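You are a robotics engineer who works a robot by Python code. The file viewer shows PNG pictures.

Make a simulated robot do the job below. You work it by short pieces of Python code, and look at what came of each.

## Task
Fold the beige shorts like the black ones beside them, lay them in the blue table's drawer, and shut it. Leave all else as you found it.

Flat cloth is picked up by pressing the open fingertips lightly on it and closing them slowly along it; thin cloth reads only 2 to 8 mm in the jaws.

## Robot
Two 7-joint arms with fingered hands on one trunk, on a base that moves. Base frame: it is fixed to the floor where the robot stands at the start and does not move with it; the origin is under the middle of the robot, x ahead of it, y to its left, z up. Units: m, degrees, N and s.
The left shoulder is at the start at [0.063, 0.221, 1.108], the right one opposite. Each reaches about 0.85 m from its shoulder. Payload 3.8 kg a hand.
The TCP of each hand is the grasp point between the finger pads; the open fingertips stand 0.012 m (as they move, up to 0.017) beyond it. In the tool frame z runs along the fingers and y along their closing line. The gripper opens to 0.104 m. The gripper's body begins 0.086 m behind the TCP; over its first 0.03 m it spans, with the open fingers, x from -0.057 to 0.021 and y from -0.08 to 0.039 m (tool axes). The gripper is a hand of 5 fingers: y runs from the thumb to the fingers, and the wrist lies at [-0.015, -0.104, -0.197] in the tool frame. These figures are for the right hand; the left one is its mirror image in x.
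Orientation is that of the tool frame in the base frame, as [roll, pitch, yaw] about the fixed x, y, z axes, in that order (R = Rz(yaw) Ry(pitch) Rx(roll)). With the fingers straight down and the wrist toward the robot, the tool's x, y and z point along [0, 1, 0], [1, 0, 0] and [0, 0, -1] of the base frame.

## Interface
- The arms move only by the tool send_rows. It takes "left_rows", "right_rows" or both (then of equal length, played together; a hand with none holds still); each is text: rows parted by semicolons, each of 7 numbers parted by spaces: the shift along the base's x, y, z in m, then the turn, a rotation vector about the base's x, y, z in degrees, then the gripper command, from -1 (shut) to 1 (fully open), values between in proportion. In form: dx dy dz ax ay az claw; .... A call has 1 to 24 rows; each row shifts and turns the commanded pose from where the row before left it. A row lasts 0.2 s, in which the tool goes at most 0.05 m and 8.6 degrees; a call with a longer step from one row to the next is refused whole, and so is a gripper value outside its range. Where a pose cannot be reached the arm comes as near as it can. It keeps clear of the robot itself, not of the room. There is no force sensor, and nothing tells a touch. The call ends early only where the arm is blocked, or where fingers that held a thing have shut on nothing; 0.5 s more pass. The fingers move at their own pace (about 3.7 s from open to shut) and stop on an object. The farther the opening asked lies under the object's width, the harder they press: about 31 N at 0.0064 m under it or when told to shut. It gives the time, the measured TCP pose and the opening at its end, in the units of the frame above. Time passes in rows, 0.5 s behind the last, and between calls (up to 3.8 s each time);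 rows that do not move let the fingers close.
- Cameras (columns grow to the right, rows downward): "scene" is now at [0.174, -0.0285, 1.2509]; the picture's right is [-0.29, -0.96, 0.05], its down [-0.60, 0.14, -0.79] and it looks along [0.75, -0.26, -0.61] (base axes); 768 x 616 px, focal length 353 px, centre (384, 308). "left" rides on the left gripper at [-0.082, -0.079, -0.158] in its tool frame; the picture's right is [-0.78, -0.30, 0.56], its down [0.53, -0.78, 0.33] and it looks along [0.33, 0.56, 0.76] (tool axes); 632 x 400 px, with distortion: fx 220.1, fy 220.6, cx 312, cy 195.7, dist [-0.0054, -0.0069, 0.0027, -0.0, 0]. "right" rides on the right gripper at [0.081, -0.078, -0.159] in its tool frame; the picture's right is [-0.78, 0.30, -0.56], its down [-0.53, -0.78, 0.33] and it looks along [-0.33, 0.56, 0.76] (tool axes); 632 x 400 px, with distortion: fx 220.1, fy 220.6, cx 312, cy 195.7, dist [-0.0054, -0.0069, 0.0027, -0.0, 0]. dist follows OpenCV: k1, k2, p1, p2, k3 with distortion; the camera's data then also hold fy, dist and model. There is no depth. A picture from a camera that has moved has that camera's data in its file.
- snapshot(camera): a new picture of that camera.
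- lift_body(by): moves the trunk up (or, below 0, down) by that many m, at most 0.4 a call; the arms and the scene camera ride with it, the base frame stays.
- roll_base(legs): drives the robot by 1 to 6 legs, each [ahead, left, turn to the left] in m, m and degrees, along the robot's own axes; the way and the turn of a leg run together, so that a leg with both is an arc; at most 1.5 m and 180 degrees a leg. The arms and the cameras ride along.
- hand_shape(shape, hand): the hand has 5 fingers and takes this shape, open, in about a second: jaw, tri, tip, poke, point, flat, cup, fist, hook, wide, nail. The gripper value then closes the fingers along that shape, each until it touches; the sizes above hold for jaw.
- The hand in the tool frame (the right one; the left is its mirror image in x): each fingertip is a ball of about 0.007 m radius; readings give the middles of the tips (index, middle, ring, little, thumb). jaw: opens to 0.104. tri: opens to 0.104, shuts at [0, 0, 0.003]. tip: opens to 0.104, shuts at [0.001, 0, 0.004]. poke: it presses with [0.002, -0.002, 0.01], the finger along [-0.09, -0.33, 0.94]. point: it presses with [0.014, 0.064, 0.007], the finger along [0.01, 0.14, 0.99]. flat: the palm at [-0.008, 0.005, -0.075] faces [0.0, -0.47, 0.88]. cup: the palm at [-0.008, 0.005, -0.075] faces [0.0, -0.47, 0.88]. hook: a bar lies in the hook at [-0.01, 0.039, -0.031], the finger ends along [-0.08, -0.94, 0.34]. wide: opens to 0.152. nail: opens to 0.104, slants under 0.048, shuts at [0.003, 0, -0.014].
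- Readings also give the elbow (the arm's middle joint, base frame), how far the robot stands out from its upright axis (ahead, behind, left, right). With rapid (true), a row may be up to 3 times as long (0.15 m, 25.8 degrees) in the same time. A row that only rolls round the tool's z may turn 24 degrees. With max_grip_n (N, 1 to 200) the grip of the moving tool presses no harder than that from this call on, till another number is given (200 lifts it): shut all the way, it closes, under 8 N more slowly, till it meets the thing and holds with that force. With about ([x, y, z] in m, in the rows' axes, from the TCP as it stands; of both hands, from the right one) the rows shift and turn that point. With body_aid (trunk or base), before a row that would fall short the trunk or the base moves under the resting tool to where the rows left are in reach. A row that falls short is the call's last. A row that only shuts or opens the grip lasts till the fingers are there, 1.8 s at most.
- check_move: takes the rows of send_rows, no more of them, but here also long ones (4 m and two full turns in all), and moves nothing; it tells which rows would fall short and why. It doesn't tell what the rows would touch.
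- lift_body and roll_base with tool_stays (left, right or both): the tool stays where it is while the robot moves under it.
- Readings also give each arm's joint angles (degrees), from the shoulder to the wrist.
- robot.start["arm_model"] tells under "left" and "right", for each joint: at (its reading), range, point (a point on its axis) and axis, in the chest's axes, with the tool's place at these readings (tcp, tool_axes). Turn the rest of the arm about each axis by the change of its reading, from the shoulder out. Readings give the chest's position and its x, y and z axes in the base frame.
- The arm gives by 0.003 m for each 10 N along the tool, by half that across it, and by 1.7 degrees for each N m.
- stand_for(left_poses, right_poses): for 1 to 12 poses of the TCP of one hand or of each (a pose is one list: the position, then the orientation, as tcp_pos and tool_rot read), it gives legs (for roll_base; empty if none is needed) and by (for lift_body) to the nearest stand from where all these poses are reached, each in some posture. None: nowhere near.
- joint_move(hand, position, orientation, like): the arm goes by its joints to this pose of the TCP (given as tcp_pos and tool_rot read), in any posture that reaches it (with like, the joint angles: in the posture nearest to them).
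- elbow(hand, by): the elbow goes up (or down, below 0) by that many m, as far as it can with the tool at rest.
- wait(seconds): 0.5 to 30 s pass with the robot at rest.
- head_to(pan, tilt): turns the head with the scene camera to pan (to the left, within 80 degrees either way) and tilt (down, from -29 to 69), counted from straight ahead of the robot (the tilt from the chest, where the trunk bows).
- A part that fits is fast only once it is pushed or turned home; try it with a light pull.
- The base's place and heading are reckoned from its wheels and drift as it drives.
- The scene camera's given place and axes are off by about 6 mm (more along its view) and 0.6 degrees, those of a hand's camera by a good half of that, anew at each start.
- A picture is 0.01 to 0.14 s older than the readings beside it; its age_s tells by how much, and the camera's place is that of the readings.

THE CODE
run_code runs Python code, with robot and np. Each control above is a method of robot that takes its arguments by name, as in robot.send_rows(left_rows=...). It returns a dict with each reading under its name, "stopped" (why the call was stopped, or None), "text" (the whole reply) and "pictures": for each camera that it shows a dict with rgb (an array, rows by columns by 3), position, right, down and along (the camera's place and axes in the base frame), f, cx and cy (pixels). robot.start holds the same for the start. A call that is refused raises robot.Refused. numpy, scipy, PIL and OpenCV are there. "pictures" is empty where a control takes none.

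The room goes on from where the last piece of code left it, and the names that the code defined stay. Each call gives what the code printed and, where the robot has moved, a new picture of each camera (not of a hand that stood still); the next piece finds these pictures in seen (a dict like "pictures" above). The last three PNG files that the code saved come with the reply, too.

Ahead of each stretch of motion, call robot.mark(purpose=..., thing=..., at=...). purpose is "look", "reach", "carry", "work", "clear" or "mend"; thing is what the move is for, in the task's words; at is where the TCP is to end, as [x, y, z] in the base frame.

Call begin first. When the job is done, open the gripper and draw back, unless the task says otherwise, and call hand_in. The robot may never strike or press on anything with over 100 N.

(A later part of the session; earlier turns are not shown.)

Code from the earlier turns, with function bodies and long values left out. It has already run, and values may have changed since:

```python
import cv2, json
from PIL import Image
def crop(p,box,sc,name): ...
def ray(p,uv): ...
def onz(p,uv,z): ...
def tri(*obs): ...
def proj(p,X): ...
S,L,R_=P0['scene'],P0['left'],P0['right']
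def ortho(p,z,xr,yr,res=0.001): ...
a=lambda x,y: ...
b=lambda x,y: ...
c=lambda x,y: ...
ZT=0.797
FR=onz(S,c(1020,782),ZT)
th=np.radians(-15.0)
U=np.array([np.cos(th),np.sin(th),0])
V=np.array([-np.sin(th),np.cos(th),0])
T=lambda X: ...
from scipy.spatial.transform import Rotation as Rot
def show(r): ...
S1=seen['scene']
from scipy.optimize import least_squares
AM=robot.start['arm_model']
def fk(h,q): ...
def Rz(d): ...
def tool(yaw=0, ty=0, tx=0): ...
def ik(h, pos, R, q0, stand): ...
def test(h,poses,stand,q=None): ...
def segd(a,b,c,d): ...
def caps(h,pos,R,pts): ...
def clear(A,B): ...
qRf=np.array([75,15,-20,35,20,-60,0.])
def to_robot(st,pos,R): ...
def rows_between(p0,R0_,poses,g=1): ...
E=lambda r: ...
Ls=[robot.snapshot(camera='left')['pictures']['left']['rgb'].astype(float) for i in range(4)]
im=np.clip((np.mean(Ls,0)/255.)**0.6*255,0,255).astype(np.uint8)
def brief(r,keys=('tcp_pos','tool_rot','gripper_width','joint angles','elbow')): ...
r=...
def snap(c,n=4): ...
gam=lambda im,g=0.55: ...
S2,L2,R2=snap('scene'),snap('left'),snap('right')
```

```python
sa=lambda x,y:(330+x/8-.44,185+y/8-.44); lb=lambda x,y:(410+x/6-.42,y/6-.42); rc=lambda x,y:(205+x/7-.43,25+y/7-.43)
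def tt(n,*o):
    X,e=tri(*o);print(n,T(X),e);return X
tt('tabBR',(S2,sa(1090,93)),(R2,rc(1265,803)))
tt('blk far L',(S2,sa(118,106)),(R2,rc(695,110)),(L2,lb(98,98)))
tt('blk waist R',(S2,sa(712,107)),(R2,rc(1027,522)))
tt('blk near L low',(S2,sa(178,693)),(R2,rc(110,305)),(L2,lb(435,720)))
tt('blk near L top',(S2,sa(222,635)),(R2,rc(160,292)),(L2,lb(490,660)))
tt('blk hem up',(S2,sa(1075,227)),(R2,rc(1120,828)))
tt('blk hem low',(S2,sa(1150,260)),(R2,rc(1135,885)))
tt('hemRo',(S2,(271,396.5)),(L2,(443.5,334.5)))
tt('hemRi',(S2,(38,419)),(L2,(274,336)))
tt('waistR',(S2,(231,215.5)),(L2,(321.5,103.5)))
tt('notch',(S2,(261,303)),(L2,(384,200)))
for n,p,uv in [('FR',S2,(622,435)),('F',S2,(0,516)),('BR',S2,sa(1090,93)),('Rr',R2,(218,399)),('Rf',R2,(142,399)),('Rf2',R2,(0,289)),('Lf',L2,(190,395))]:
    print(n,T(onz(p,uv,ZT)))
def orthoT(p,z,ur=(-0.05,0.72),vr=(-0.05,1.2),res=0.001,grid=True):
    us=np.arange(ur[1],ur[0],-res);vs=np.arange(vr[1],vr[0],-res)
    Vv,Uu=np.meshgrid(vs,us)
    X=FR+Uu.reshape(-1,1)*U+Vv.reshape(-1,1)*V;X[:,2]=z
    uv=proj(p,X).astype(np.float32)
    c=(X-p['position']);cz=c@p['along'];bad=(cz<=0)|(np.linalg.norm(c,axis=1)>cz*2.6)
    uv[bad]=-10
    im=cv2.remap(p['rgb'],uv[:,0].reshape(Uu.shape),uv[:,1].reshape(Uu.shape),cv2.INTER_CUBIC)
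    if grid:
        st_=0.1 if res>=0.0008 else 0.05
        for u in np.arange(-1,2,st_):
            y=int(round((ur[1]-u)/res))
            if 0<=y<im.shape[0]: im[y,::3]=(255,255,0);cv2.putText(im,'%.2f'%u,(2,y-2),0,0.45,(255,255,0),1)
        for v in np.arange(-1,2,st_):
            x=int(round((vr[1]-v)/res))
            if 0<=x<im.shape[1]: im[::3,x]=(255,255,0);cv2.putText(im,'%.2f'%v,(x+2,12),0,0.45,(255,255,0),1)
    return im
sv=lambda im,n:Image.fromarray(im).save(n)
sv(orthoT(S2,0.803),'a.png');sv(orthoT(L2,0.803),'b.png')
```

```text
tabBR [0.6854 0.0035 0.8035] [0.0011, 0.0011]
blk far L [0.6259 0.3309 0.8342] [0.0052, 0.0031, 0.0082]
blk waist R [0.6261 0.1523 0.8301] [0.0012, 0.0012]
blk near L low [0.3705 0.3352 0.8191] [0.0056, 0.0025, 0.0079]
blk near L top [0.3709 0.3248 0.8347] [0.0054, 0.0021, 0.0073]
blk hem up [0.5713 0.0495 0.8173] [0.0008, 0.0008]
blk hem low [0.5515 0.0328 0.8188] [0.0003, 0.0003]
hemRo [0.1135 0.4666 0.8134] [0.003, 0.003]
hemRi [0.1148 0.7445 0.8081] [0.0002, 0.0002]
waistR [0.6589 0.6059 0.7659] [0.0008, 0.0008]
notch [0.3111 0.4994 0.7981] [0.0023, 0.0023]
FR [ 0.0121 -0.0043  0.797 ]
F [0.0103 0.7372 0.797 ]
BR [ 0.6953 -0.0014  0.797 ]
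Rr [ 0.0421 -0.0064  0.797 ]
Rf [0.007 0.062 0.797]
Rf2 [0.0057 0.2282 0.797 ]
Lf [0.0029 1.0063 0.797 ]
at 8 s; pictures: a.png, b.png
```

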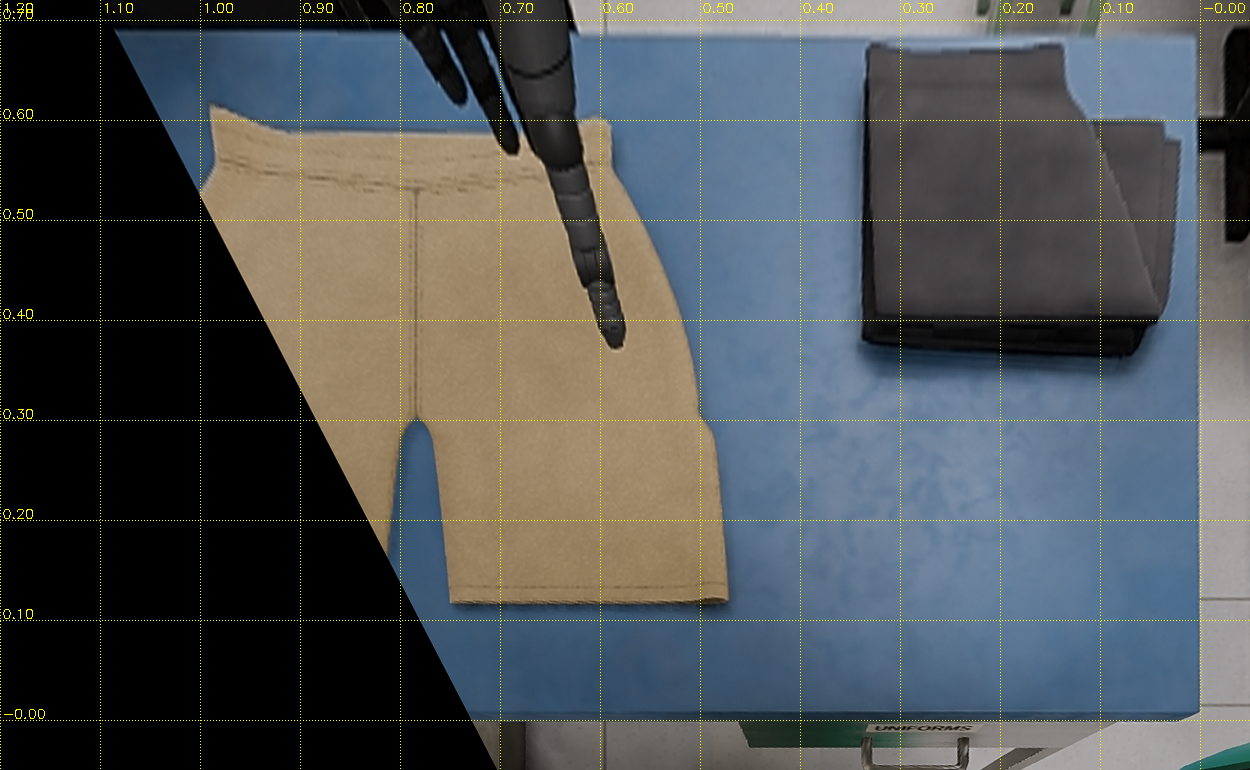

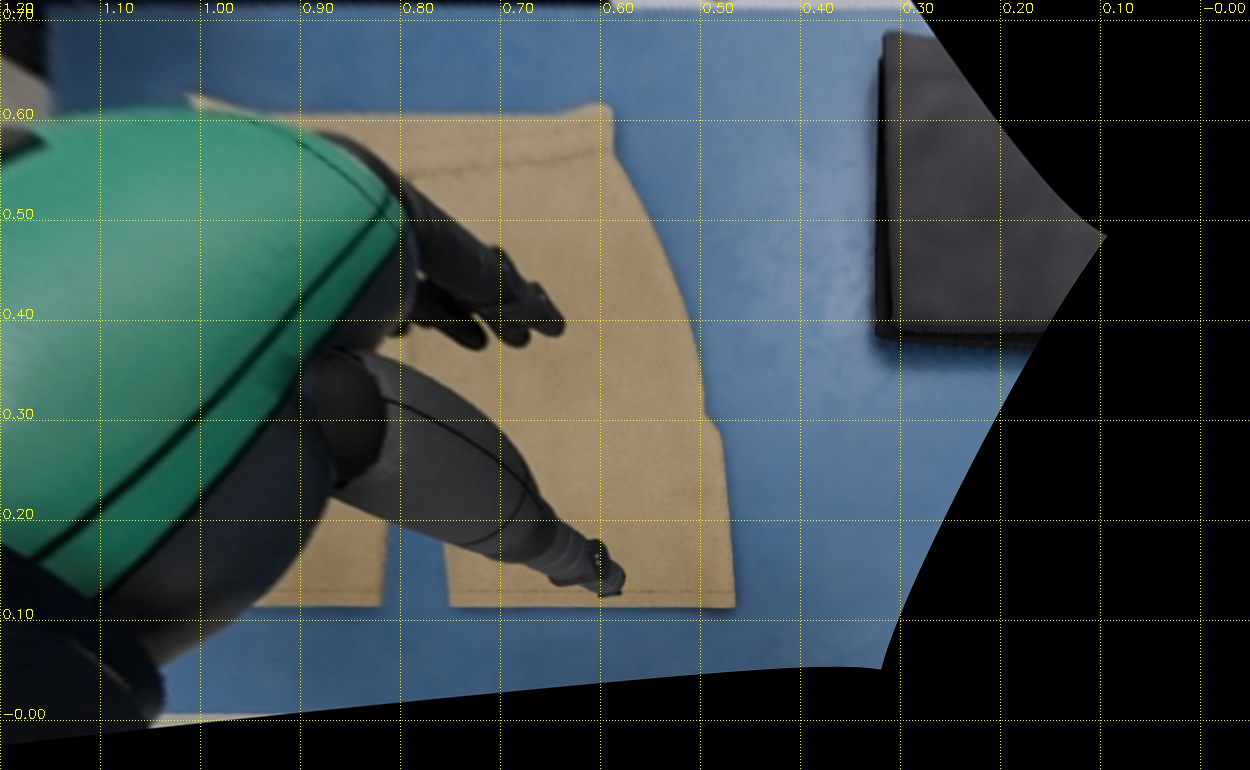

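```python
cur=r
def stand_now(r):
    x,y,h=r['robot x, y, heading'];t=T(np.array([x,y,0.]));return np.array([t[0],t[1],h-np.degrees(th)])
def leg_to(r,goal):
    st=stand_now(r);d=Rz(st[2]).T@np.array([goal[0]-st[0],goal[1]-st[1],0]);dh=goal[2]-st[2]
    return [round(float(d[0]),4),round(float(d[1]),4),round(float(dh),2)]
print(stand_now(cur),leg_to(cur,(-0.232,0.40,45)))
# a leg with way and turn is an arc: rotate the chord back by half the turn
def arc_leg(r,goal):
    a_,l_,dh=leg_to(r,goal);w=np.radians(dh)
    k=1 if abs(w)<1e-4 else (w/2)/np.sin(w/2)
    d=Rz(-dh/2)@np.array([a_,l_,0])*k
    return [round(float(d[0]),4),round(float(d[1]),4),dh]
lg=arc_leg(cur,(-0.232,0.40,45));print(lg)
robot.mark(purpose="reach",thing="beige shorts",at=[1.04,-0.26,0.965])
r=robot.roll_base(legs=[lg]);brief(r);cur=r;print(stand_now(cur))
r=robot.head_to(pan=-25,tilt=42);cur=r
```

```text
[-0.3216  0.3842 15.6   ] [0.0905, -0.0088, 29.4]
[0.0862, -0.0318, 29.4]
clock 9.9 stopped None base [0.4785, -0.0772, 30.1] chest [0.5006, -0.0662, 1.1154]
left [0.9615, 0.1836, 1.0021] [179.9, 0.0, 119.9] 0.1037 [95.4, 20.1, -69.4, 98.8, 51.3, -97.8, 68.2] [0.63, 0.351, 1.0918]
right [1.0407, -0.2524, 0.9647] [-179.5, -0.1, 120.6] 0.1037 [-21.6, 60.8, 57.5, 127.5, 73.8, -85.4, 11.6] [0.736, -0.4939, 0.998]
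[-0.2328  0.4021 45.1   ]
at 11 s; pictures: scene, right, left
```

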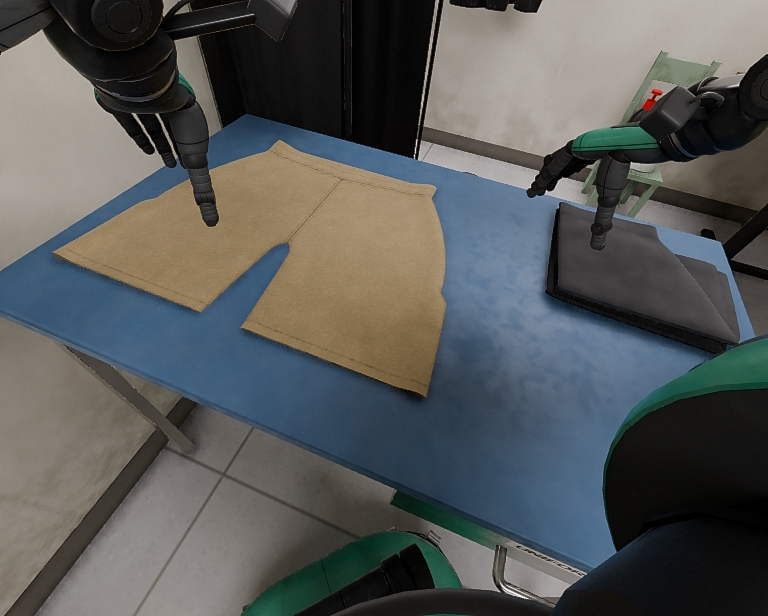

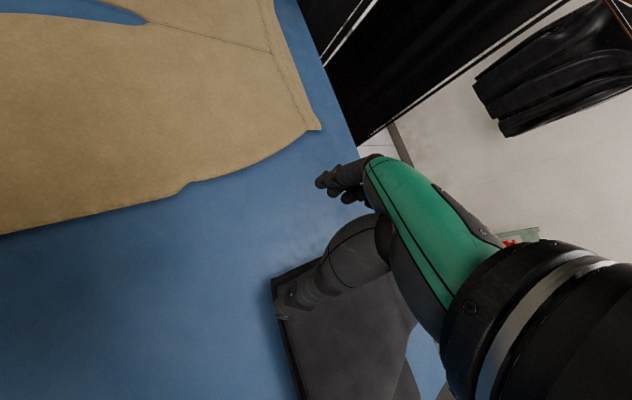

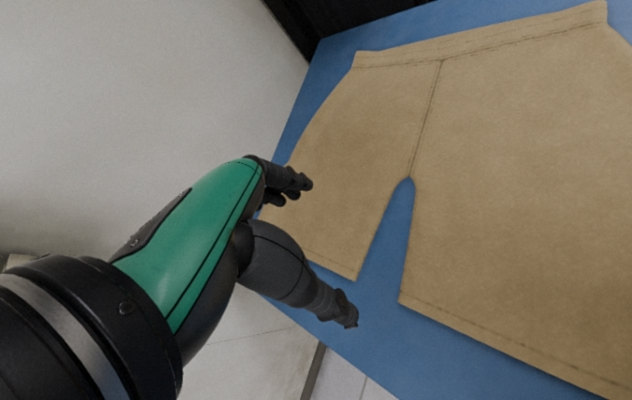

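```python
S3,L3,R3=snap('scene'),snap('left'),snap('right')
def patches(items,name,w=12,sc=10,cols=6,g=0.7):
    tiles=[]
    for lab,p,(x,y) in items:
        M=np.array([[1/sc,0,x-w+0.5/sc],[0,1/sc,y-w+0.5/sc]])
        t=cv2.warpAffine(gam(p['rgb'],g),M,(2*w*sc,2*w*sc),flags=cv2.INTER_CUBIC|cv2.WARP_INVERSE_MAP)
        c0=w*sc
        for d0,d1 in(((-30,0),(-8,0)),((8,0),(30,0)),((0,-30),(0,-8)),((0,8),(0,30))): cv2.line(t,(c0+d0[0],c0+d0[1]),(c0+d1[0],c0+d1[1]),(255,0,0),1)
        cv2.putText(t,lab,(3,14),0,0.5,(255,255,0),1);t[0]=0;t[:,0]=0;tiles.append(t)
    while len(tiles)%cols: tiles.append(np.zeros_like(tiles[0]))
    sv(np.vstack([np.hstack(tiles[i:i+cols]) for i in range(0,len(tiles),cols)]),name)
PIC=dict(S0=S,L0=L,R0=R_,S1=S1,S2=S2,L2=L2,R2=R2,S3=S3,L3=L3,R3=R3)
OBS={
'hemRo':dict(S2=(271,396.5),L2=(443.5,334.5),S3=(426,396)),
'hemRi':dict(S2=(38,419),L2=(274,336),S3=(241,327),L3=(398,302)),
'hemLi':dict(L2=(248,336),S3=(202,311),L3=(355,281)),
'crotch':dict(S2=(76,315),S3=(288,242),L3=(409,176),R3=(148,23)),
'junc':dict(S2=(125,234),S3=(341,179),L3=(442,61),R3=(272,52)),
'waistR':dict(S2=(231,215.5),L2=(321.5,103.5),S3=(436,187),L3=(606,1),R3=(321,129)),
'waistL':dict(S2=(32,213),S3=(279,140),L3=(356,51)),
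'notch':dict(S2=(261,303),L2=(384,200),S3=(441,292),R3=(189,182)),
'tabBL':dict(S3=(246,114),L3=(320,38)),
}
patches([(k+' '+c_,PIC[c_],uv) for k,d in OBS.items() for c_,uv in d.items()],'a.png')
```

```text
at 11 s; pictures: a.png
```

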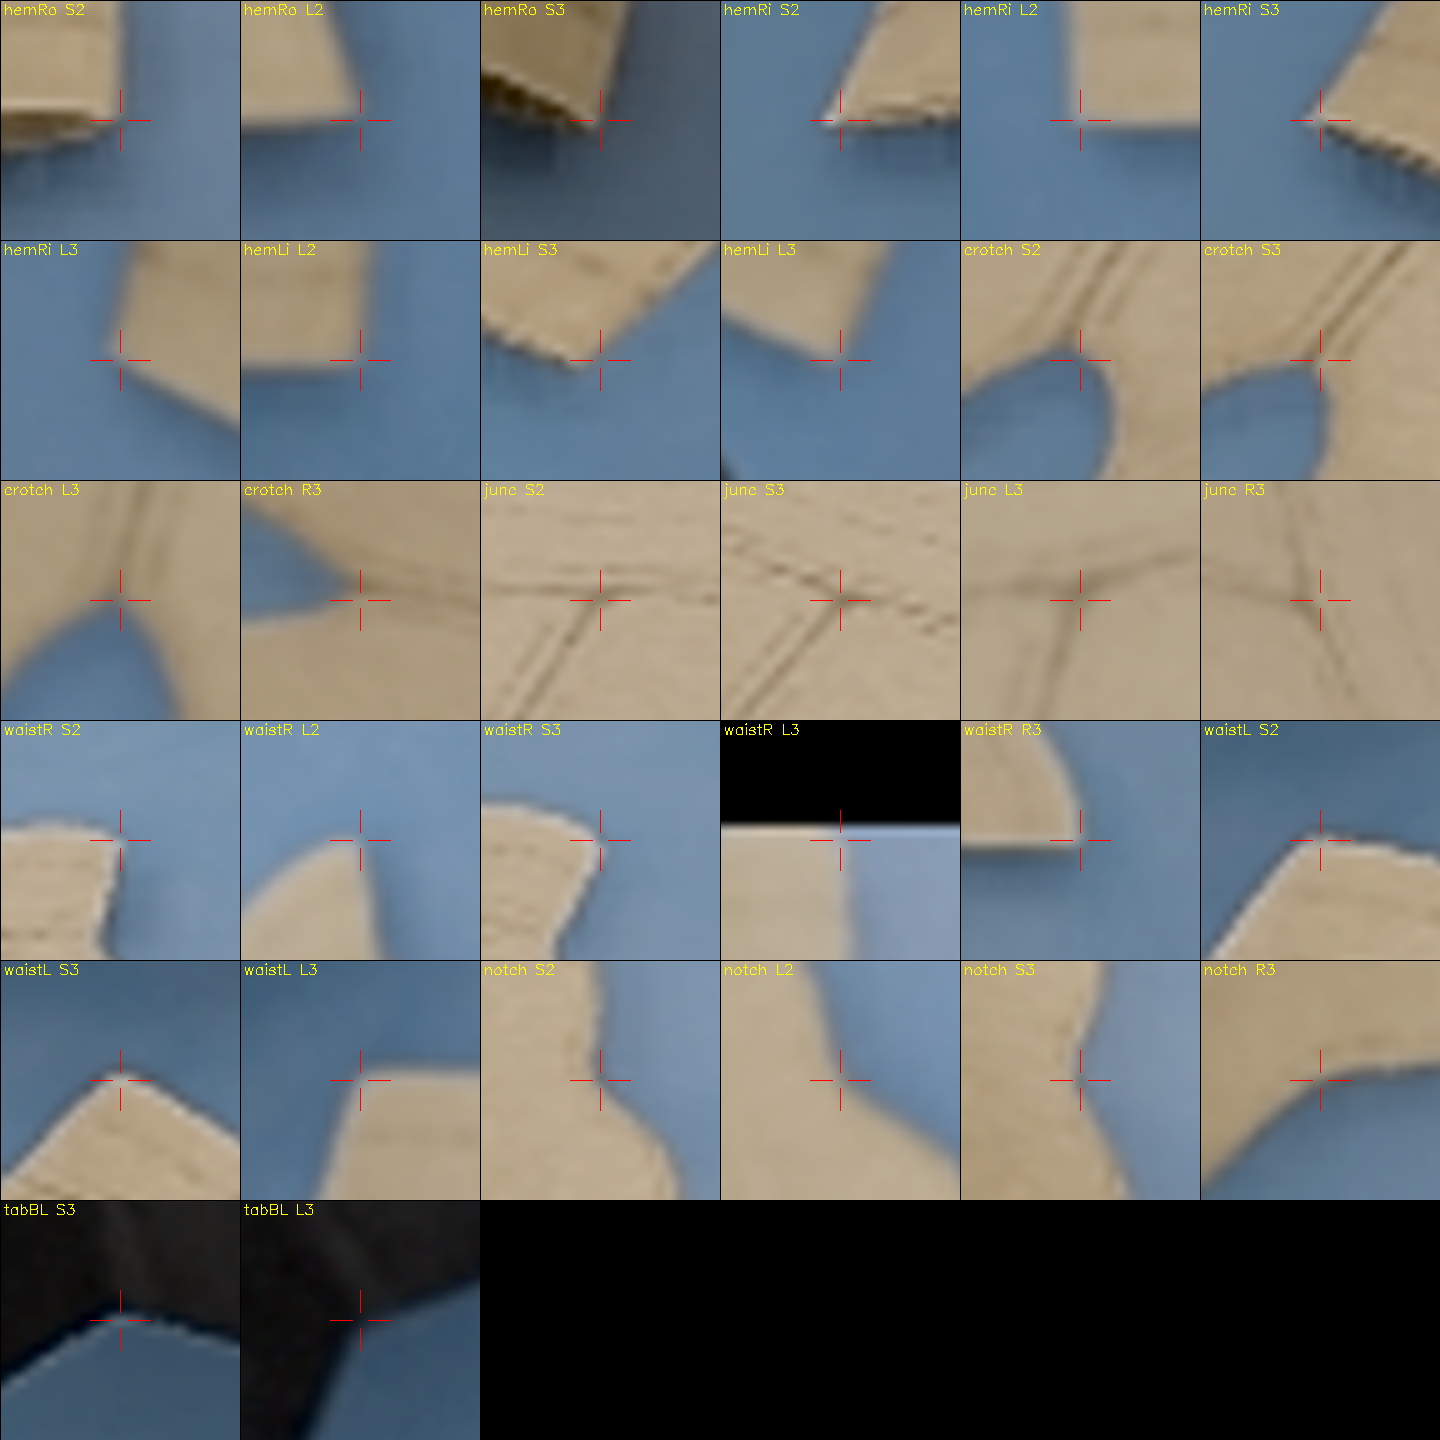

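```python
OBS={
'hemRo':dict(S0=(317,286.5),L0=(170+931/5-.4,588/5-.4),S2=(271,396.5),L2=(443.3,334.5),S3=(425.7,396.8)),
'hemRi':dict(S2=(36.3,419.6),L2=(273.2,336.7),S3=(239.5,327),L3=(396.7,301.8)),
'hemLi':dict(L2=(248,337),S3=(199.8,312),L3=(355.3,281.3)),
'crotch':dict(S2=(74.7,313.3),S3=(286.8,242),L3=(409,176),R3=(147.3,21.8)),
'junc':dict(S2=(124.5,233.2),S3=(341,178.7),L3=(441,59.7),R3=(270.7,52.7)),
'waistR':dict(S2=(231,215.3),L2=(321.5,103.3),S3=(436.3,187),R3=(321,129.6)),
'notch':dict(S2=(260.5,303),L2=(384,200.5),S3=(440.4,292),R3=(189,182)),
'tabBL':dict(S3=(246,113.3),L3=(320,38.5)),
'tabBR':dict(S0=c(648,160),R0=a(1274,315),S2=sa(1090,93),R2=rc(1265,803)),
'tabFR':dict(S0=c(1020,782),R0=a(992,765),S1=(719.5,137),S2=(622,435)),
'labTL':dict(S0=c(215,836),R0=a(270,68),L0=b(484,397)),
'labBL':dict(S0=c(215,885),R0=a(249,136),L0=b(488,434)),
'labTR':dict(S0=c(521,843),R0=a(538,380),L0=b(965,215)),
'labBR':dict(S0=c(515,889),R0=a(503,433),L0=b(945,268)),
'hbL':dict(S0=c(222,918),R0=a(248,213),L0=b(508,458)),
'hbR':dict(S0=c(490,925),R0=a(474,474),L0=b(903,322)),
'hcL':dict(S0=c(228,992),R0=a(163,235),L0=b(555,541)),
'hcR':dict(S0=c(505,994),R0=a(390,497),L0=b(965,410)),
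'drBR':dict(S0=c(803,997),R0=a(665,808)),
'drBL':dict(S0=(315.5,365.5),L0=b(148,627),S1=(419,143.5),S2=(281,513)),
'bfl':dict(S2=sa(118,106),R2=rc(695,110),L2=lb(98,98)),
'bwr':dict(S2=sa(712,107),R2=rc(1027,522)),
'bnl':dict(S2=sa(178,693),R2=rc(110,305),L2=lb(435,720)),
'bnt':dict(S2=sa(222,635),R2=rc(160,292),L2=lb(490,660)),
'bhu':dict(S2=sa(1075,227),R2=rc(1120,828)),
'bhl':dict(S2=sa(1150,260),R2=rc(1135,885)),
}
STN={'0':0,'1':0,'2':1,'3':2}
def fix(p,m,bp=None):
    A=np.array([p['right'],p['down'],p['along']]).T
    u_,_,vt=np.linalg.svd(A);A=u_@vt
    pos=p['position']+A@m[:3];A=A@Rot.from_rotvec(m[3:6],degrees=True).as_matrix()
    if bp is not None:
        B=Rz(bp[2]);c0=np.array([0.4,-0.05,0]);pos=B@(pos-c0)+c0+[bp[0],bp[1],0];A=B@A
    q=dict(p);q.update(position=pos,right=A[:,0],down=A[:,1],along=A[:,2]);return q
names=list(OBS);X0=np.array([tri(*[(PIC[k],uv) for k,uv in OBS[n].items()])[0] for n in names])
def unpack(x): return dict(S=x[0:6],L=x[6:12],R=x[12:18]),[x[18:21],x[21:24],np.zeros(3)],x[24:].reshape(-1,3)
def res(x,ret=False):
    M,B,X=unpack(x);C={k:fix(p,M[k[0]],B[STN[k[1]]]) for k,p in PIC.items()}
    e=[];lab=[]
    for n,Xi in zip(names,X):
        for k,uv in OBS[n].items(): e+=list((proj(C[k],Xi)[0]-uv)/0.6);lab.append((n,k))
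    if ret: return [(l,np.round(np.array(e[2*i:2*i+2])*.6,1)) for i,l in enumerate(lab)]
    e+=list(M['S']/[.005,.005,.008,.5,.5,.5])+list(M['L']/[.004,.004,.005,.35,.35,.35])+list(M['R']/[.004,.004,.005,.35,.35,.35])
    e+=list(B[0]/[.015,.015,1])+list(B[1]/[.008,.008,.7])
    z=[X[names.index(n)][2] for n in('tabBL','tabBR','tabFR')];e+=[(z[0]-z[1])/.001,(z[1]-z[2])/.001]
    return np.array(e)
o=least_squares(res,np.r_[np.zeros(24),X0.ravel()],x_scale='jac',loss='soft_l1')
MNT,B,X=unpack(o.x);print(MNT,B)
for n,Xi in zip(names,X): print(n,T(Xi))
print([(l,e) for l,e in res(o.x,True) if np.abs(e).max()>1])
cov=np.linalg.inv(o.jac.T@o.jac);print('sd',np.sqrt(np.diag(cov))[24:].reshape(-1,3)[:10])
```

```text
{'S': array([ 0.0021,  0.0022, -0.0095,  0.391 ,  0.2824,  0.0079]), 'L': array([-0.0021,  0.0021,  0.0052, -0.2303,  0.1116,  0.1805]), 'R': array([ 0.0037,  0.0019, -0.0065, -0.2846,  0.4382,  0.045 ])} [array([ 0.0091, -0.0027, -0.0099]), array([ 0.0027,  0.0011, -0.2347]), array([0., 0., 0.])]
hemRo [0.1155 0.4682 0.8124]
hemRi [0.1169 0.7481 0.8079]
hemLi [0.1172 0.8159 0.8069]
crotch [0.3049 0.7804 0.8076]
junc [0.5335 0.7811 0.8089]
waistR [0.5919 0.5826 0.8141]
notch [0.3062 0.4975 0.8078]
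tabBL [0.7075 1.1366 0.804 ]
tabBR [ 0.7002 -0.012   0.8041]
tabFR [ 0.006  -0.0074  0.8038]
labTL [0.0078 0.3228 0.7629]
labBL [0.0071 0.3225 0.738 ]
labTR [0.0057 0.1945 0.7642]
labBR [0.0052 0.1942 0.7385]
hbL [0.0101 0.3166 0.7124]
hbR [0.0097 0.1982 0.7103]
hcL [-0.0303  0.3158  0.7124]
hcR [-0.0327  0.2017  0.7142]
drBR [0.0011 0.0525 0.6771]
drBL [0.012  0.4669 0.6695]
bfl [0.6385 0.3271 0.8301]
bwr [0.6301 0.1426 0.8358]
bnl [0.3756 0.3334 0.8172]
bnt [0.3762 0.3228 0.8325]
bhu [0.572  0.0396 0.8241]
bhl [0.5517 0.0232 0.826 ]
[(('hbR', 'L0'), array([-0.1, -1.2])), (('hcR', 'R0'), array([ 1.5, -0. ]))]
sd [[0.0026 0.0029 0.005 ]
 [0.0032 0.003  0.0053]
 [0.0034 0.0035 0.0057]
 [0.0045 0.0032 0.0056]
 [0.0062 0.0033 0.0057]
 [0.007  0.0034 0.0061]
 [0.0037 0.003  0.0053]
 [0.0087 0.0053 0.0049]
 [0.0063 0.0064 0.0048]
 [0.0023 0.0047 0.0047]]
at 11 s; pictures: none, as the robot has not moved
```

```python
from scipy.spatial.transform import Slerp
from scipy.interpolate import PchipInterpolator
ZT=0.803
RT=Rz(np.degrees(th))
def W(t): X=FR+t[0]*U+t[1]*V;X=X.copy();X[2]=t[2];return X
CM={'scene':'S','left':'L','right':'R'}
def cs(c,n=3): return fix(snap(c,n),MNT[CM[c]])
def meas(r,h): return T(np.array(r[h+'_tcp_pos'])),RT.T@E(r[h+'_tool_rot'])
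CMD={}
def sync(r,hs=('left','right')):
    for h in hs:
        p,R=meas(r,h);CMD[h]=(p,R,CMD[h][2] if h in CMD else 1.0)
sync(cur)
gw=lambda w:float(np.clip(w/0.104*2-1,-1,1))
def interp(h,way,n,ease=True,ts=None):
    pts=[CMD[h]]+[(np.array(w[0],float),w[1],w[2]) for w in way]
    if ts is None:
        d=[max(np.linalg.norm(b_[0]-a_[0])/0.05,np.degrees(Rot.from_matrix(b_[1]@a_[1].T).magnitude())/8.6,1e-3) for a_,b_ in zip(pts,pts[1:])]
        ts=np.r_[0,np.cumsum(d)]/sum(d)
    else: ts=np.r_[0,ts]
    t=np.arange(1,n+1)/n
    if ease: t=t-0.3*np.sin(2*np.pi*t)/(2*np.pi)
    t=np.clip(t,0,1)
    P=PchipInterpolator(ts,np.array([p[0] for p in pts]))(t)
    Rs=Slerp(ts,Rot.from_matrix(np.array([p[1] for p in pts])))(t).as_matrix()
    G=np.interp(t,ts,[p[2] for p in pts])
    return list(zip(P,Rs,G))
def rows(h,seq):
    p0,R0_,_=CMD[h];out=[];mx=[0,0]
    for p,R,g in seq:
        d=RT@(np.array(p)-p0);rv=RT@Rot.from_matrix(R@R0_.T).as_rotvec(degrees=True)
        mx=[max(mx[0],np.linalg.norm(d)),max(mx[1],np.linalg.norm(rv))]
        out.append(' '.join('%.5f'%x for x in [*d,*rv,g]));p0,R0_=np.array(p),R
    return ';'.join(out),mx
def chk(**seqs):
    kw={}
    for h,sq in seqs.items():
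        kw[h+'_rows'],mx=rows(h,sq);print(h,len(sq),'max step %.3f %.1f'%tuple(mx))
    print(robot.check_move(**kw)['text'])
def tips(r,h):
    p,R=meas(r,h);return p+np.array(r[h+'_fingertips'])@R.T
def rep(r):
    print('t',r['clock'],'stopped',r['stopped'],'stand',stand_now(r).round(3),'chest z',r['chest position'][2])
    for h in('left','right'):
        p,R=meas(r,h);e=Rot.from_matrix(R@CMD[h][1].T).as_rotvec(degrees=True)
        print(h,p,'err mm',((p-CMD[h][0])*1000).round(1),'rot',e.round(1),'w',r[h+'_gripper_width'],'elbow',T(np.array(r[h+'_elbow'])).round(3),r[h+'_joint angles'])
    ex=[l for l in r['text'].split('\n') if not any(l.startswith(k) for k in('clock','left_','right_','trunk travel','robot x','stands','chest','head pan','left joints allow','right joints allow'))]
    if ex: print(ex)
def play(opts={},**seqs):
    global cur
    kw={h+'_rows':rows(h,sq)[0] for h,sq in seqs.items()}
    r=robot.send_rows(**kw,**opts)
    for h,sq in seqs.items(): CMD[h]=(np.array(sq[-1][0],float),sq[-1][1],sq[-1][2])
    cur=r;rep(r);return r
RL1=tool(-82);RR1=tool(80,-5,0)
G1=gw(0.072)
sl=interp('left',[([0.14,0.60,0.93],tool(-45),G1),([0.142,0.50,0.86],RL1,G1)],22)
sr=interp('right',[([0.50,0.54,0.93],tool(68,-3),G1),([0.556,0.61,0.865],RR1,G1)],22)
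chk(left=sl,right=sr)
sv(orthoT(fix(S3,MNT['S']),0.808),'a.png')
```

```text
left 22 max step 0.019 7.5
right 22 max step 0.019 2.0
every row is in reach
left fingertips at the last pose, as now bent (base frame): [[0.853, -0.136, 0.857], [0.869, -0.139, 0.856], [0.886, -0.142, 0.86], [0.901, -0.141, 0.879], [0.873, -0.021, 0.858]]
right fingertips at the last pose, as now bent (base frame): [[1.313, -0.025, 0.862], [1.329, -0.032, 0.862], [1.344, -0.039, 0.868], [1.355, -0.046, 0.888], [1.269, -0.134, 0.863]]
at 11 s; pictures: scene, a.png
```

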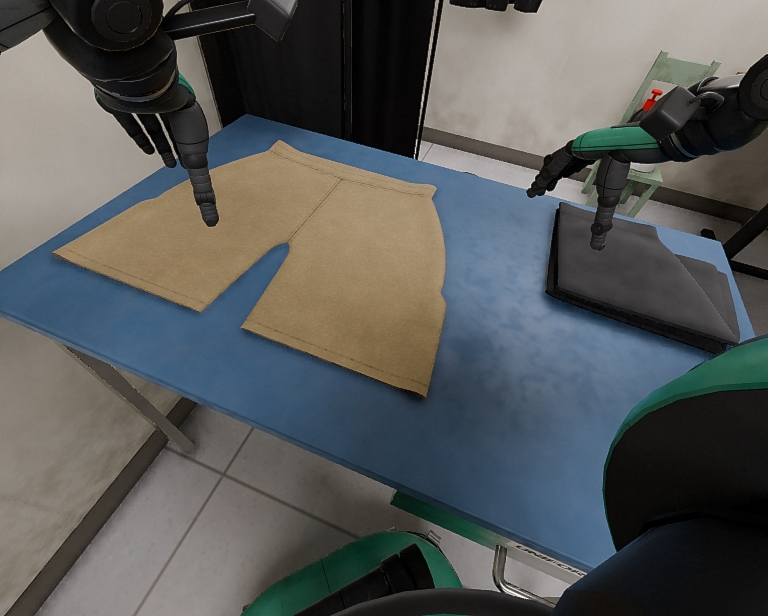

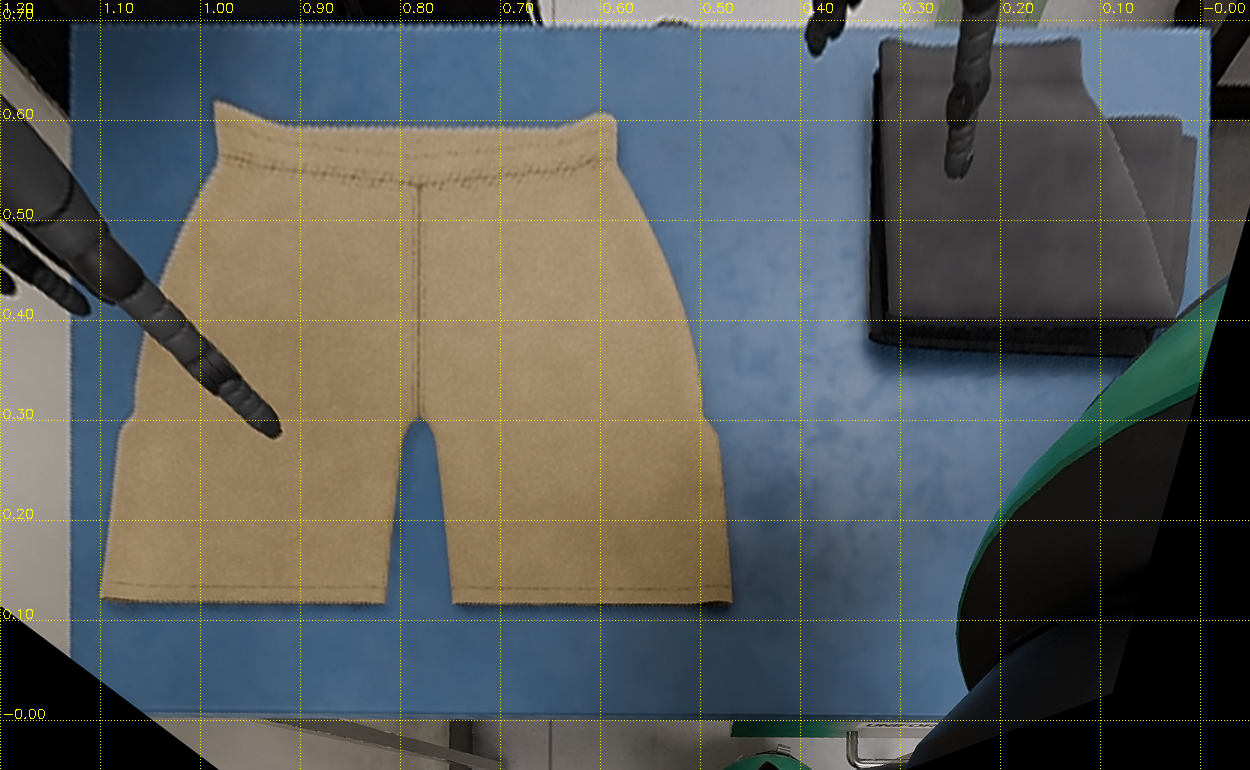

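```python
sl=interp('left',[([0.14,0.60,0.93],tool(-45),G1),([0.142,0.50,0.85],RL1,G1)],20)
sr=interp('right',[([0.50,0.54,0.93],tool(68,-3),G1),([0.558,0.612,0.855],RR1,G1)],20)
print(rows('left',sl)[1])
robot.mark(purpose="reach",thing="beige shorts",at=W([0.142,0.50,0.812]).round(3).tolist())
r=play(left=sl,right=sr)
for h in('left','right'): print(r[h+'_fingertips']);print(tips(r,h))
```

```text
[np.float64(0.020647127354840818), np.float64(8.210878726440766)]
t 15.6 stopped None stand [-0.233  0.402 45.1  ] chest z 1.1154
left [0.1414 0.4999 0.8498] err mm [-0.6 -0.1 -0.2] rot [-0.  -0.  -0.1] w 0.0723 elbow [-0.136  0.775  0.996] [76.7, 0.6, -76.2, 87.5, 91.4, -75.2, -46.7]
right [0.5541 0.6075 0.86  ] err mm [-3.9 -4.5  5. ] rot [ 0.2 -0.1 -0.8] w 0.0714 elbow [0.257 0.341 1.139] [-66.5, 141.4, 37.8, 39.7, 163.6, -45.6, -63.2]
['right hand out of reach, approached as far as the arm can: row 20 (row 20: joint 1, 5 at its end (1 is at the shoulder); short by 0.008 m and 1.0 degrees)']
[[-0.0058, 0.0426, 0.0033], [0.0105, 0.0424, 0.004], [0.0267, 0.0442, -0.0001], [0.0428, 0.0453, -0.013], [0.0002, -0.0445, 0.0023]]
[[0.1416 0.4569 0.8465]
 [0.1577 0.4594 0.8458]
 [0.174  0.4598 0.8499]
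 [0.1901 0.461  0.8628]
 [0.1355 0.544  0.8475]]
[[0.0057, 0.0436, 0.0042], [-0.0109, 0.0427, 0.0034], [-0.0272, 0.0441, -0.0004], [-0.0421, 0.0452, -0.013], [0.0009, -0.0446, 0.0028]]
[[0.557  0.6513 0.8555]
 [0.573  0.6474 0.8577]
 [0.5889 0.6457 0.863 ]
 [0.6026 0.6442 0.8768]
 [0.5451 0.5638 0.857 ]]
at 16 s; pictures: scene, right, left
```

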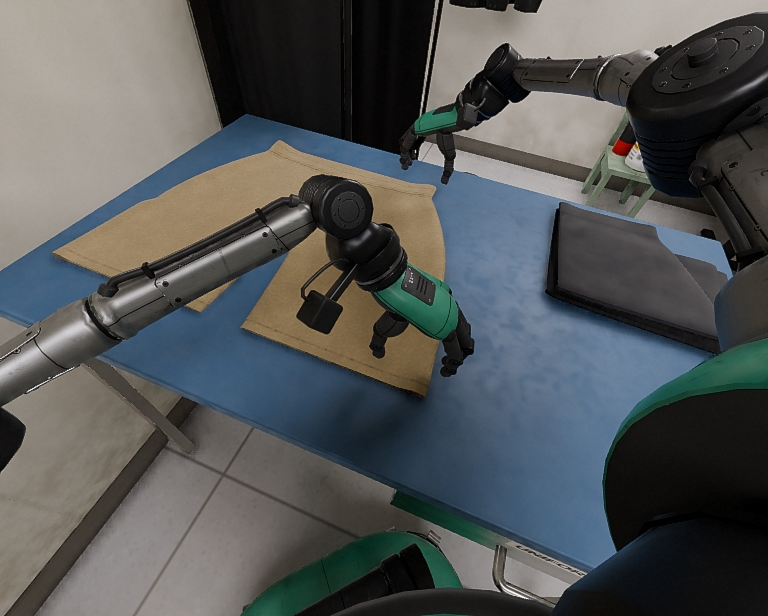

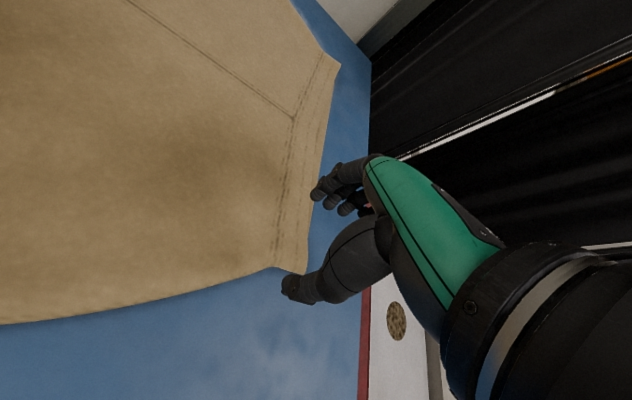

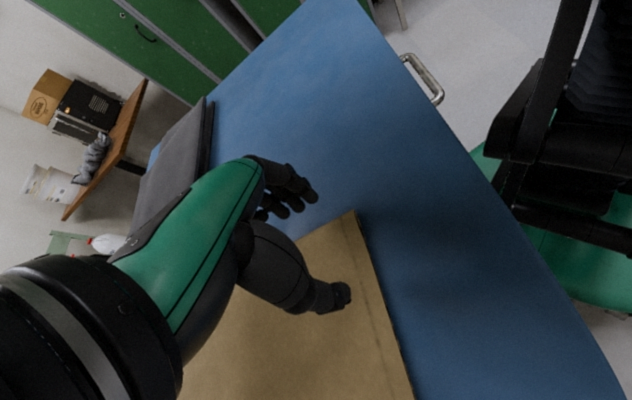

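```python
st=tuple(stand_now(cur));qr=np.array(cur['right_joint angles']);ql=np.array(cur['left_joint angles'])
for pos in ([0.56,0.612,0.814],):
  for yw,ty,tx in [(80,-5,0),(60,-5,0),(45,-5,0),(80,-15,0),(80,-25,0),(90,-20,0),(65,-20,0)]:
    q,e,ea,pts=ik('right',pos,tool(yw,ty,tx),qr,st);print(pos,yw,ty,'%.3f %.1f'%(e,ea),q.round(0),pts[3].round(2))
print('tilt sense',tool(90,0,30)[:,2],tool(90,0,-30)[:,2],tool(-90,0,30)[:,2])
for st2,pos,R in [(st,[0.52,0.45,0.85],tool(80,-5)),(st,[0.52,0.52,0.94],tool(80,-5,10)),((st[0],st[1]+.2,45),[0.52,0.72,0.94],tool(80,-5,10)),((st[0],st[1]+.2,45),[0.52,0.79,0.83],tool(80,-15,30)),((st[0],st[1]+.28,45),[0.52,0.79,0.83],tool(80,-15,30))]:
  for q0 in (qr,qRf):
    q,e,ea,pts=ik('right',pos,R,q0,st2);print(st2[1],pos,'%.3f %.1f'%(e,ea),q.round(0),pts[3].round(2))
sr=interp('right',[([0.56,0.612,0.814],RR1,G1)],1)
sync(cur,('right',))
chk(right=sr)
```

```text
[0.56, 0.612, 0.814] 80 -5 0.024 2.8 [-65. 139.  34.  49. 163. -36. -63.] [0.26 0.33 1.14]
[0.56, 0.612, 0.814] 60 -5 0.002 0.2 [-65. 145.  26.  48. 163. -28. -40.] [0.25 0.35 1.14]
[0.56, 0.612, 0.814] 45 -5 0.000 0.0 [-63. 146.  25.  53. 136. -23.  -1.] [0.25 0.36 1.15]
[0.56, 0.612, 0.814] 80 -15 0.005 0.5 [-65. 141.  31.  51. 163. -28. -66.] [0.26 0.34 1.14]
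[0.56, 0.612, 0.814] 80 -25 0.000 0.0 [-60. 142.  25.  60. 156. -14. -61.] [0.25 0.34 1.16]
[0.56, 0.612, 0.814] 90 -20 0.008 0.8 [-65. 138.  35.  54. 163. -28. -80.] [0.26 0.32 1.14]
[0.56, 0.612, 0.814] 65 -20 0.000 0.0 [-60. 146.  22.  60. 132. -15. -20.] [0.25 0.35 1.17]
tilt sense [-0.    -0.5   -0.866] [ 0.     0.5   -0.866] [-0.     0.5   -0.866]
0.40195409149127725 [0.52, 0.45, 0.85] 0.000 0.0 [-42. 113.  25.  72. 148. -41. -66.] [0.24 0.19 1.16]
0.40195409149127725 [0.52, 0.45, 0.85] 0.000 0.0 [ 42.  41.  13.  72.  56. -89. -55.] [0.2  0.25 0.94]
0.40195409149127725 [0.52, 0.52, 0.94] 0.000 0.0 [-39. 134.  20.  62. 151. -52. -52.] [0.24 0.27 1.22]
0.40195409149127725 [0.52, 0.52, 0.94] 0.000 0.0 [ 68.  39.  -8.  62.  49. -98. -44.] [0.24 0.31 1.01]
0.6019540914912773 [0.52, 0.72, 0.94] 0.000 0.0 [-39. 134.  21.  62. 152. -52. -52.] [0.24 0.47 1.22]
0.6019540914912773 [0.52, 0.72, 0.94] 0.000 0.0 [ 68.  39.  -8.  62.  49. -98. -44.] [0.24 0.51 1.01]
0.6019540914912773 [0.52, 0.79, 0.83] 0.013 1.7 [-65. 146.  43.  51. 114. -55. -25.] [0.25 0.56 1.15]
0.6019540914912773 [0.52, 0.79, 0.83] 0.000 0.0 [ 75.  24. -26.  40.  27. -85. -39.] [0.23 0.6  1.02]
0.6819540914912773 [0.52, 0.79, 0.83] 0.000 0.0 [-53. 146.  17.  61. 135. -45. -34.] [0.24 0.63 1.19]
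0.6819540914912773 [0.52, 0.79, 0.83] 0.000 0.0 [ 63.  37. -23.  61.  35. -91. -38.] [0.23 0.6  0.98]
right 1 max step 0.047 0.8
right hand would fall short: row 1 (row 1: joint 1, 5 at its end (1 is at the shoulder); short by 0.044 m and 1.0 degrees; another posture of the arm reaches the last pose; with body_aid the robot looks for a place from which the rows are in reach)
right fingertips at the last pose, as now bent (base frame): [[1.311, -0.038, 0.81], [1.326, -0.045, 0.812], [1.341, -0.05, 0.817], [1.354, -0.055, 0.831], [1.28, -0.119, 0.812]]
at 16 s; pictures: scene
```

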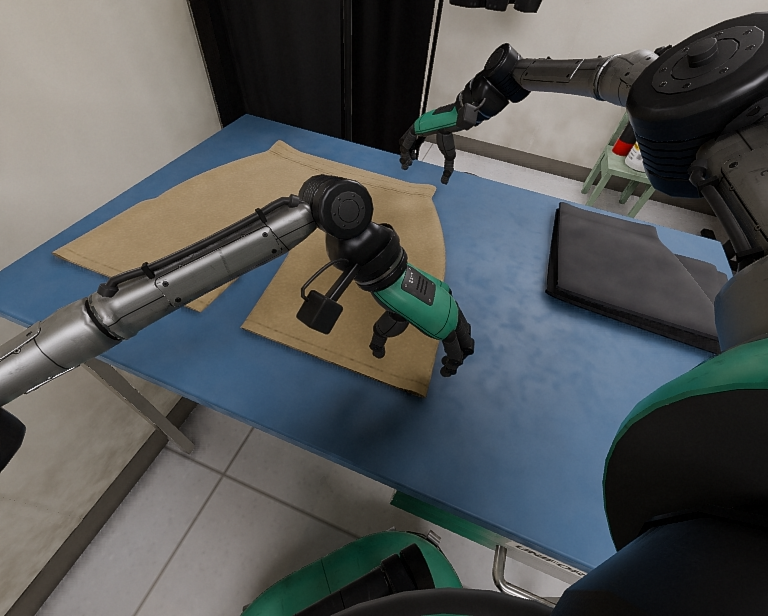

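```python
S4,L4,R4=cs('scene'),cs('left'),cs('right')
crop(gam(L4['rgb'],0.45),(380,0,632,320),4,'a.png')
crop(gam(S4['rgb'],0.45),(230,480,600,616),4,'b.png')
tt('knee',(S4,(415,548)),(L4,(487,152)))
```

```text
knee [-0.0321  0.4215  0.6931] [0.0037, 0.0037]
at 16 s; pictures: a.png, b.png
```

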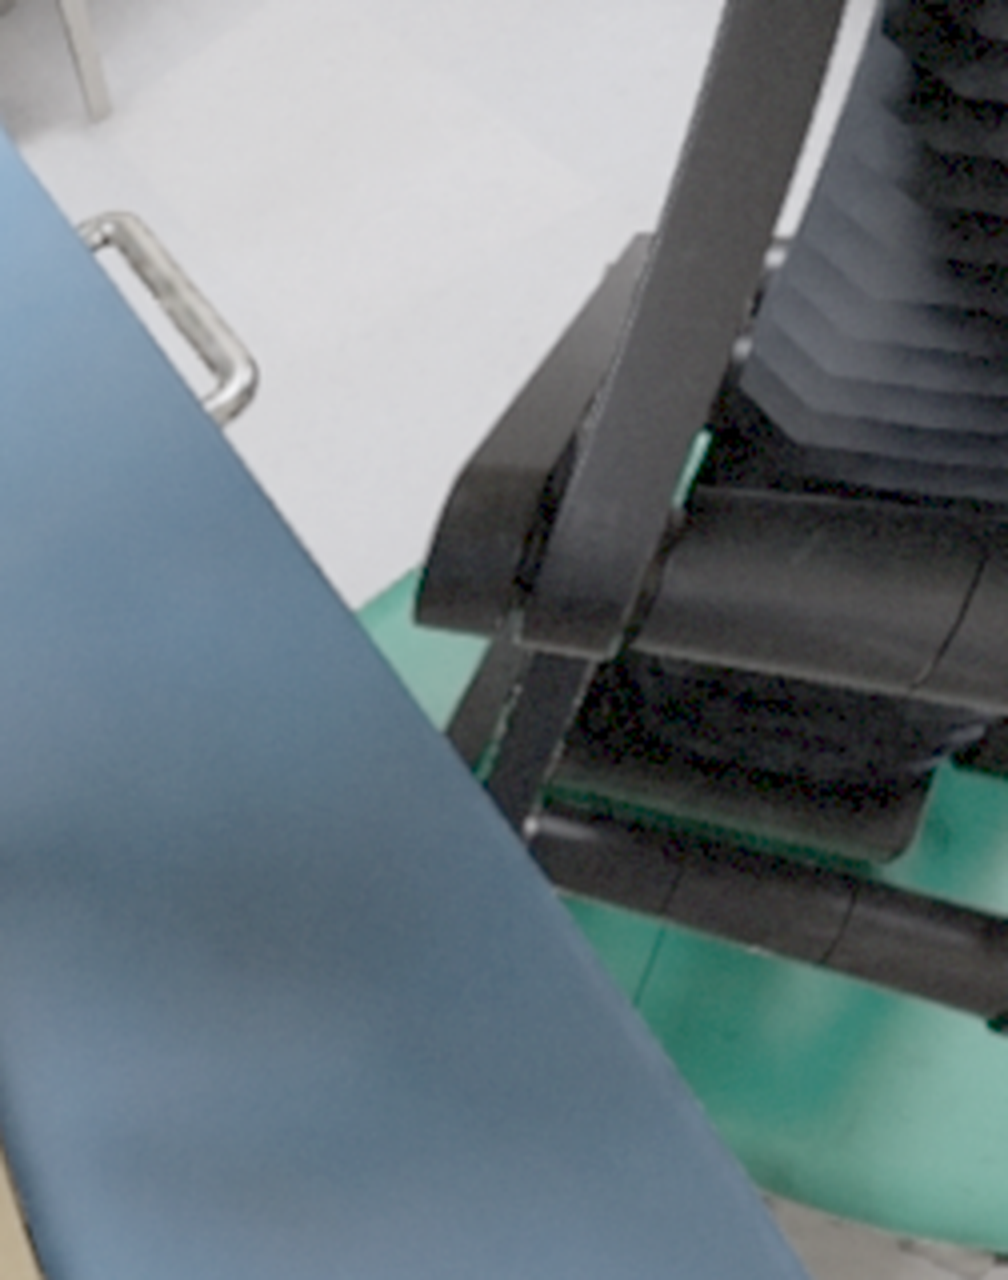

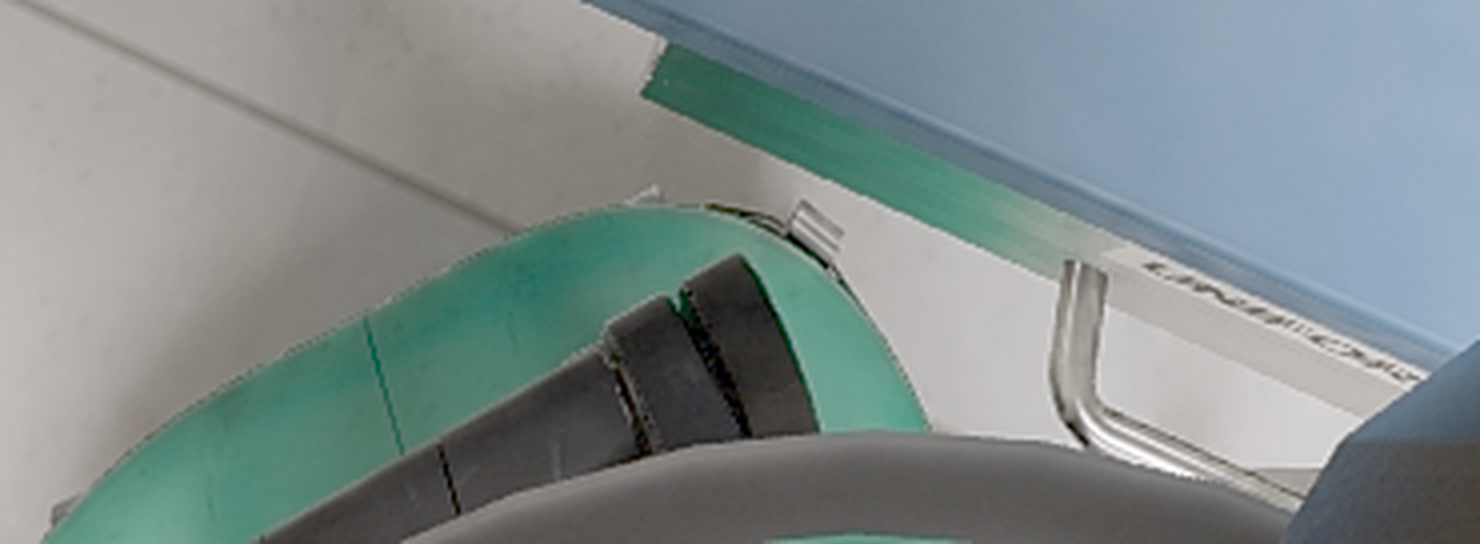

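```python
def ikm(h,pos,R,q0,stand,m=6):
    old=AM[h]['range'];AM[h]['range']=[[a_+m-1,b_-m+1] for a_,b_ in old]
    try: return ik(h,pos,R,q0,stand)
    finally: AM[h]['range']=old
for stA in [(-0.233,0.46,45),(-0.233,0.5,45),(-0.233,0.44,55),(-0.233,0.48,52),(-0.225,0.48,55),(-0.233,0.54,45)]:
    q,e,ea,pts=ikm('right',[0.56,0.612,0.812],tool(82,-8),qr,stA)
    q2,e2,ea2,pts2=ikm('left',[0.142,0.50,0.812],RL1,ql,stA)
    cl=clear(caps('right',[0.56,0.612,0.812],tool(82,-8),pts),caps('left',[0.142,0.50,0.812],RL1,pts2))
    print(stA,'R %.3f %.1f'%(e,ea),q.round(0),pts[3].round(2),'L %.3f'%e2,q2.round(0),pts2[3].round(2),'clear %.3f'%cl, to_robot(stA,[0.142,0.5,0],np.eye(3))[0].round(2))
```

```text
(-0.233, 0.46, 45) R 0.020 2.5 [-60. 130.  33.  59. 158. -34. -68.] [0.26 0.34 1.15] L 0.000 [ 73.  -6. -81.  84.  86. -70. -44.] [-0.12  0.8   0.98] clear 0.174 [ 0.29 -0.24  0.  ]
(-0.233, 0.5, 45) R 0.012 1.6 [-60. 126.  34.  58. 158. -36. -72.] [0.26 0.35 1.15] L 0.000 [ 73. -11. -83.  82.  84. -68. -40.] [-0.11  0.82  0.98] clear 0.149 [ 0.27 -0.27  0.  ]
(-0.233, 0.44, 55) R 0.000 0.0 [-60. 119.  33.  56. 157. -37. -71.] [0.28 0.35 1.14] L 0.000 [ 73. -16. -83.  75.  89. -73. -53.] [-0.15  0.76  0.99] clear 0.158 [ 0.26 -0.27  0.  ]
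(-0.233, 0.48, 52) R 0.000 0.0 [-60. 118.  35.  57. 156. -39. -73.] [0.27 0.36 1.14] L 0.000 [ 73. -17. -84.  77.  87. -70. -47.] [-0.13  0.79  0.99] clear 0.142 [ 0.25 -0.28  0.  ]
(-0.225, 0.48, 55) R 0.000 0.0 [-52. 111.  30.  63. 151. -37. -70.] [0.28 0.35 1.14] L 0.005 [ 79. -17. -90.  78.  95. -65. -47.] [-0.13  0.8   1.01] clear 0.132 [ 0.23 -0.29  0.  ]
(-0.233, 0.54, 45) R 0.006 0.8 [-60. 121.  35.  58. 158. -40. -76.] [0.25 0.37 1.14] L 0.000 [ 73. -17. -85.  79.  82. -67. -37.] [-0.1   0.83  0.98] clear 0.120 [ 0.24 -0.29  0.  ]
at 16 s; pictures: none, as the robot has not moved
```

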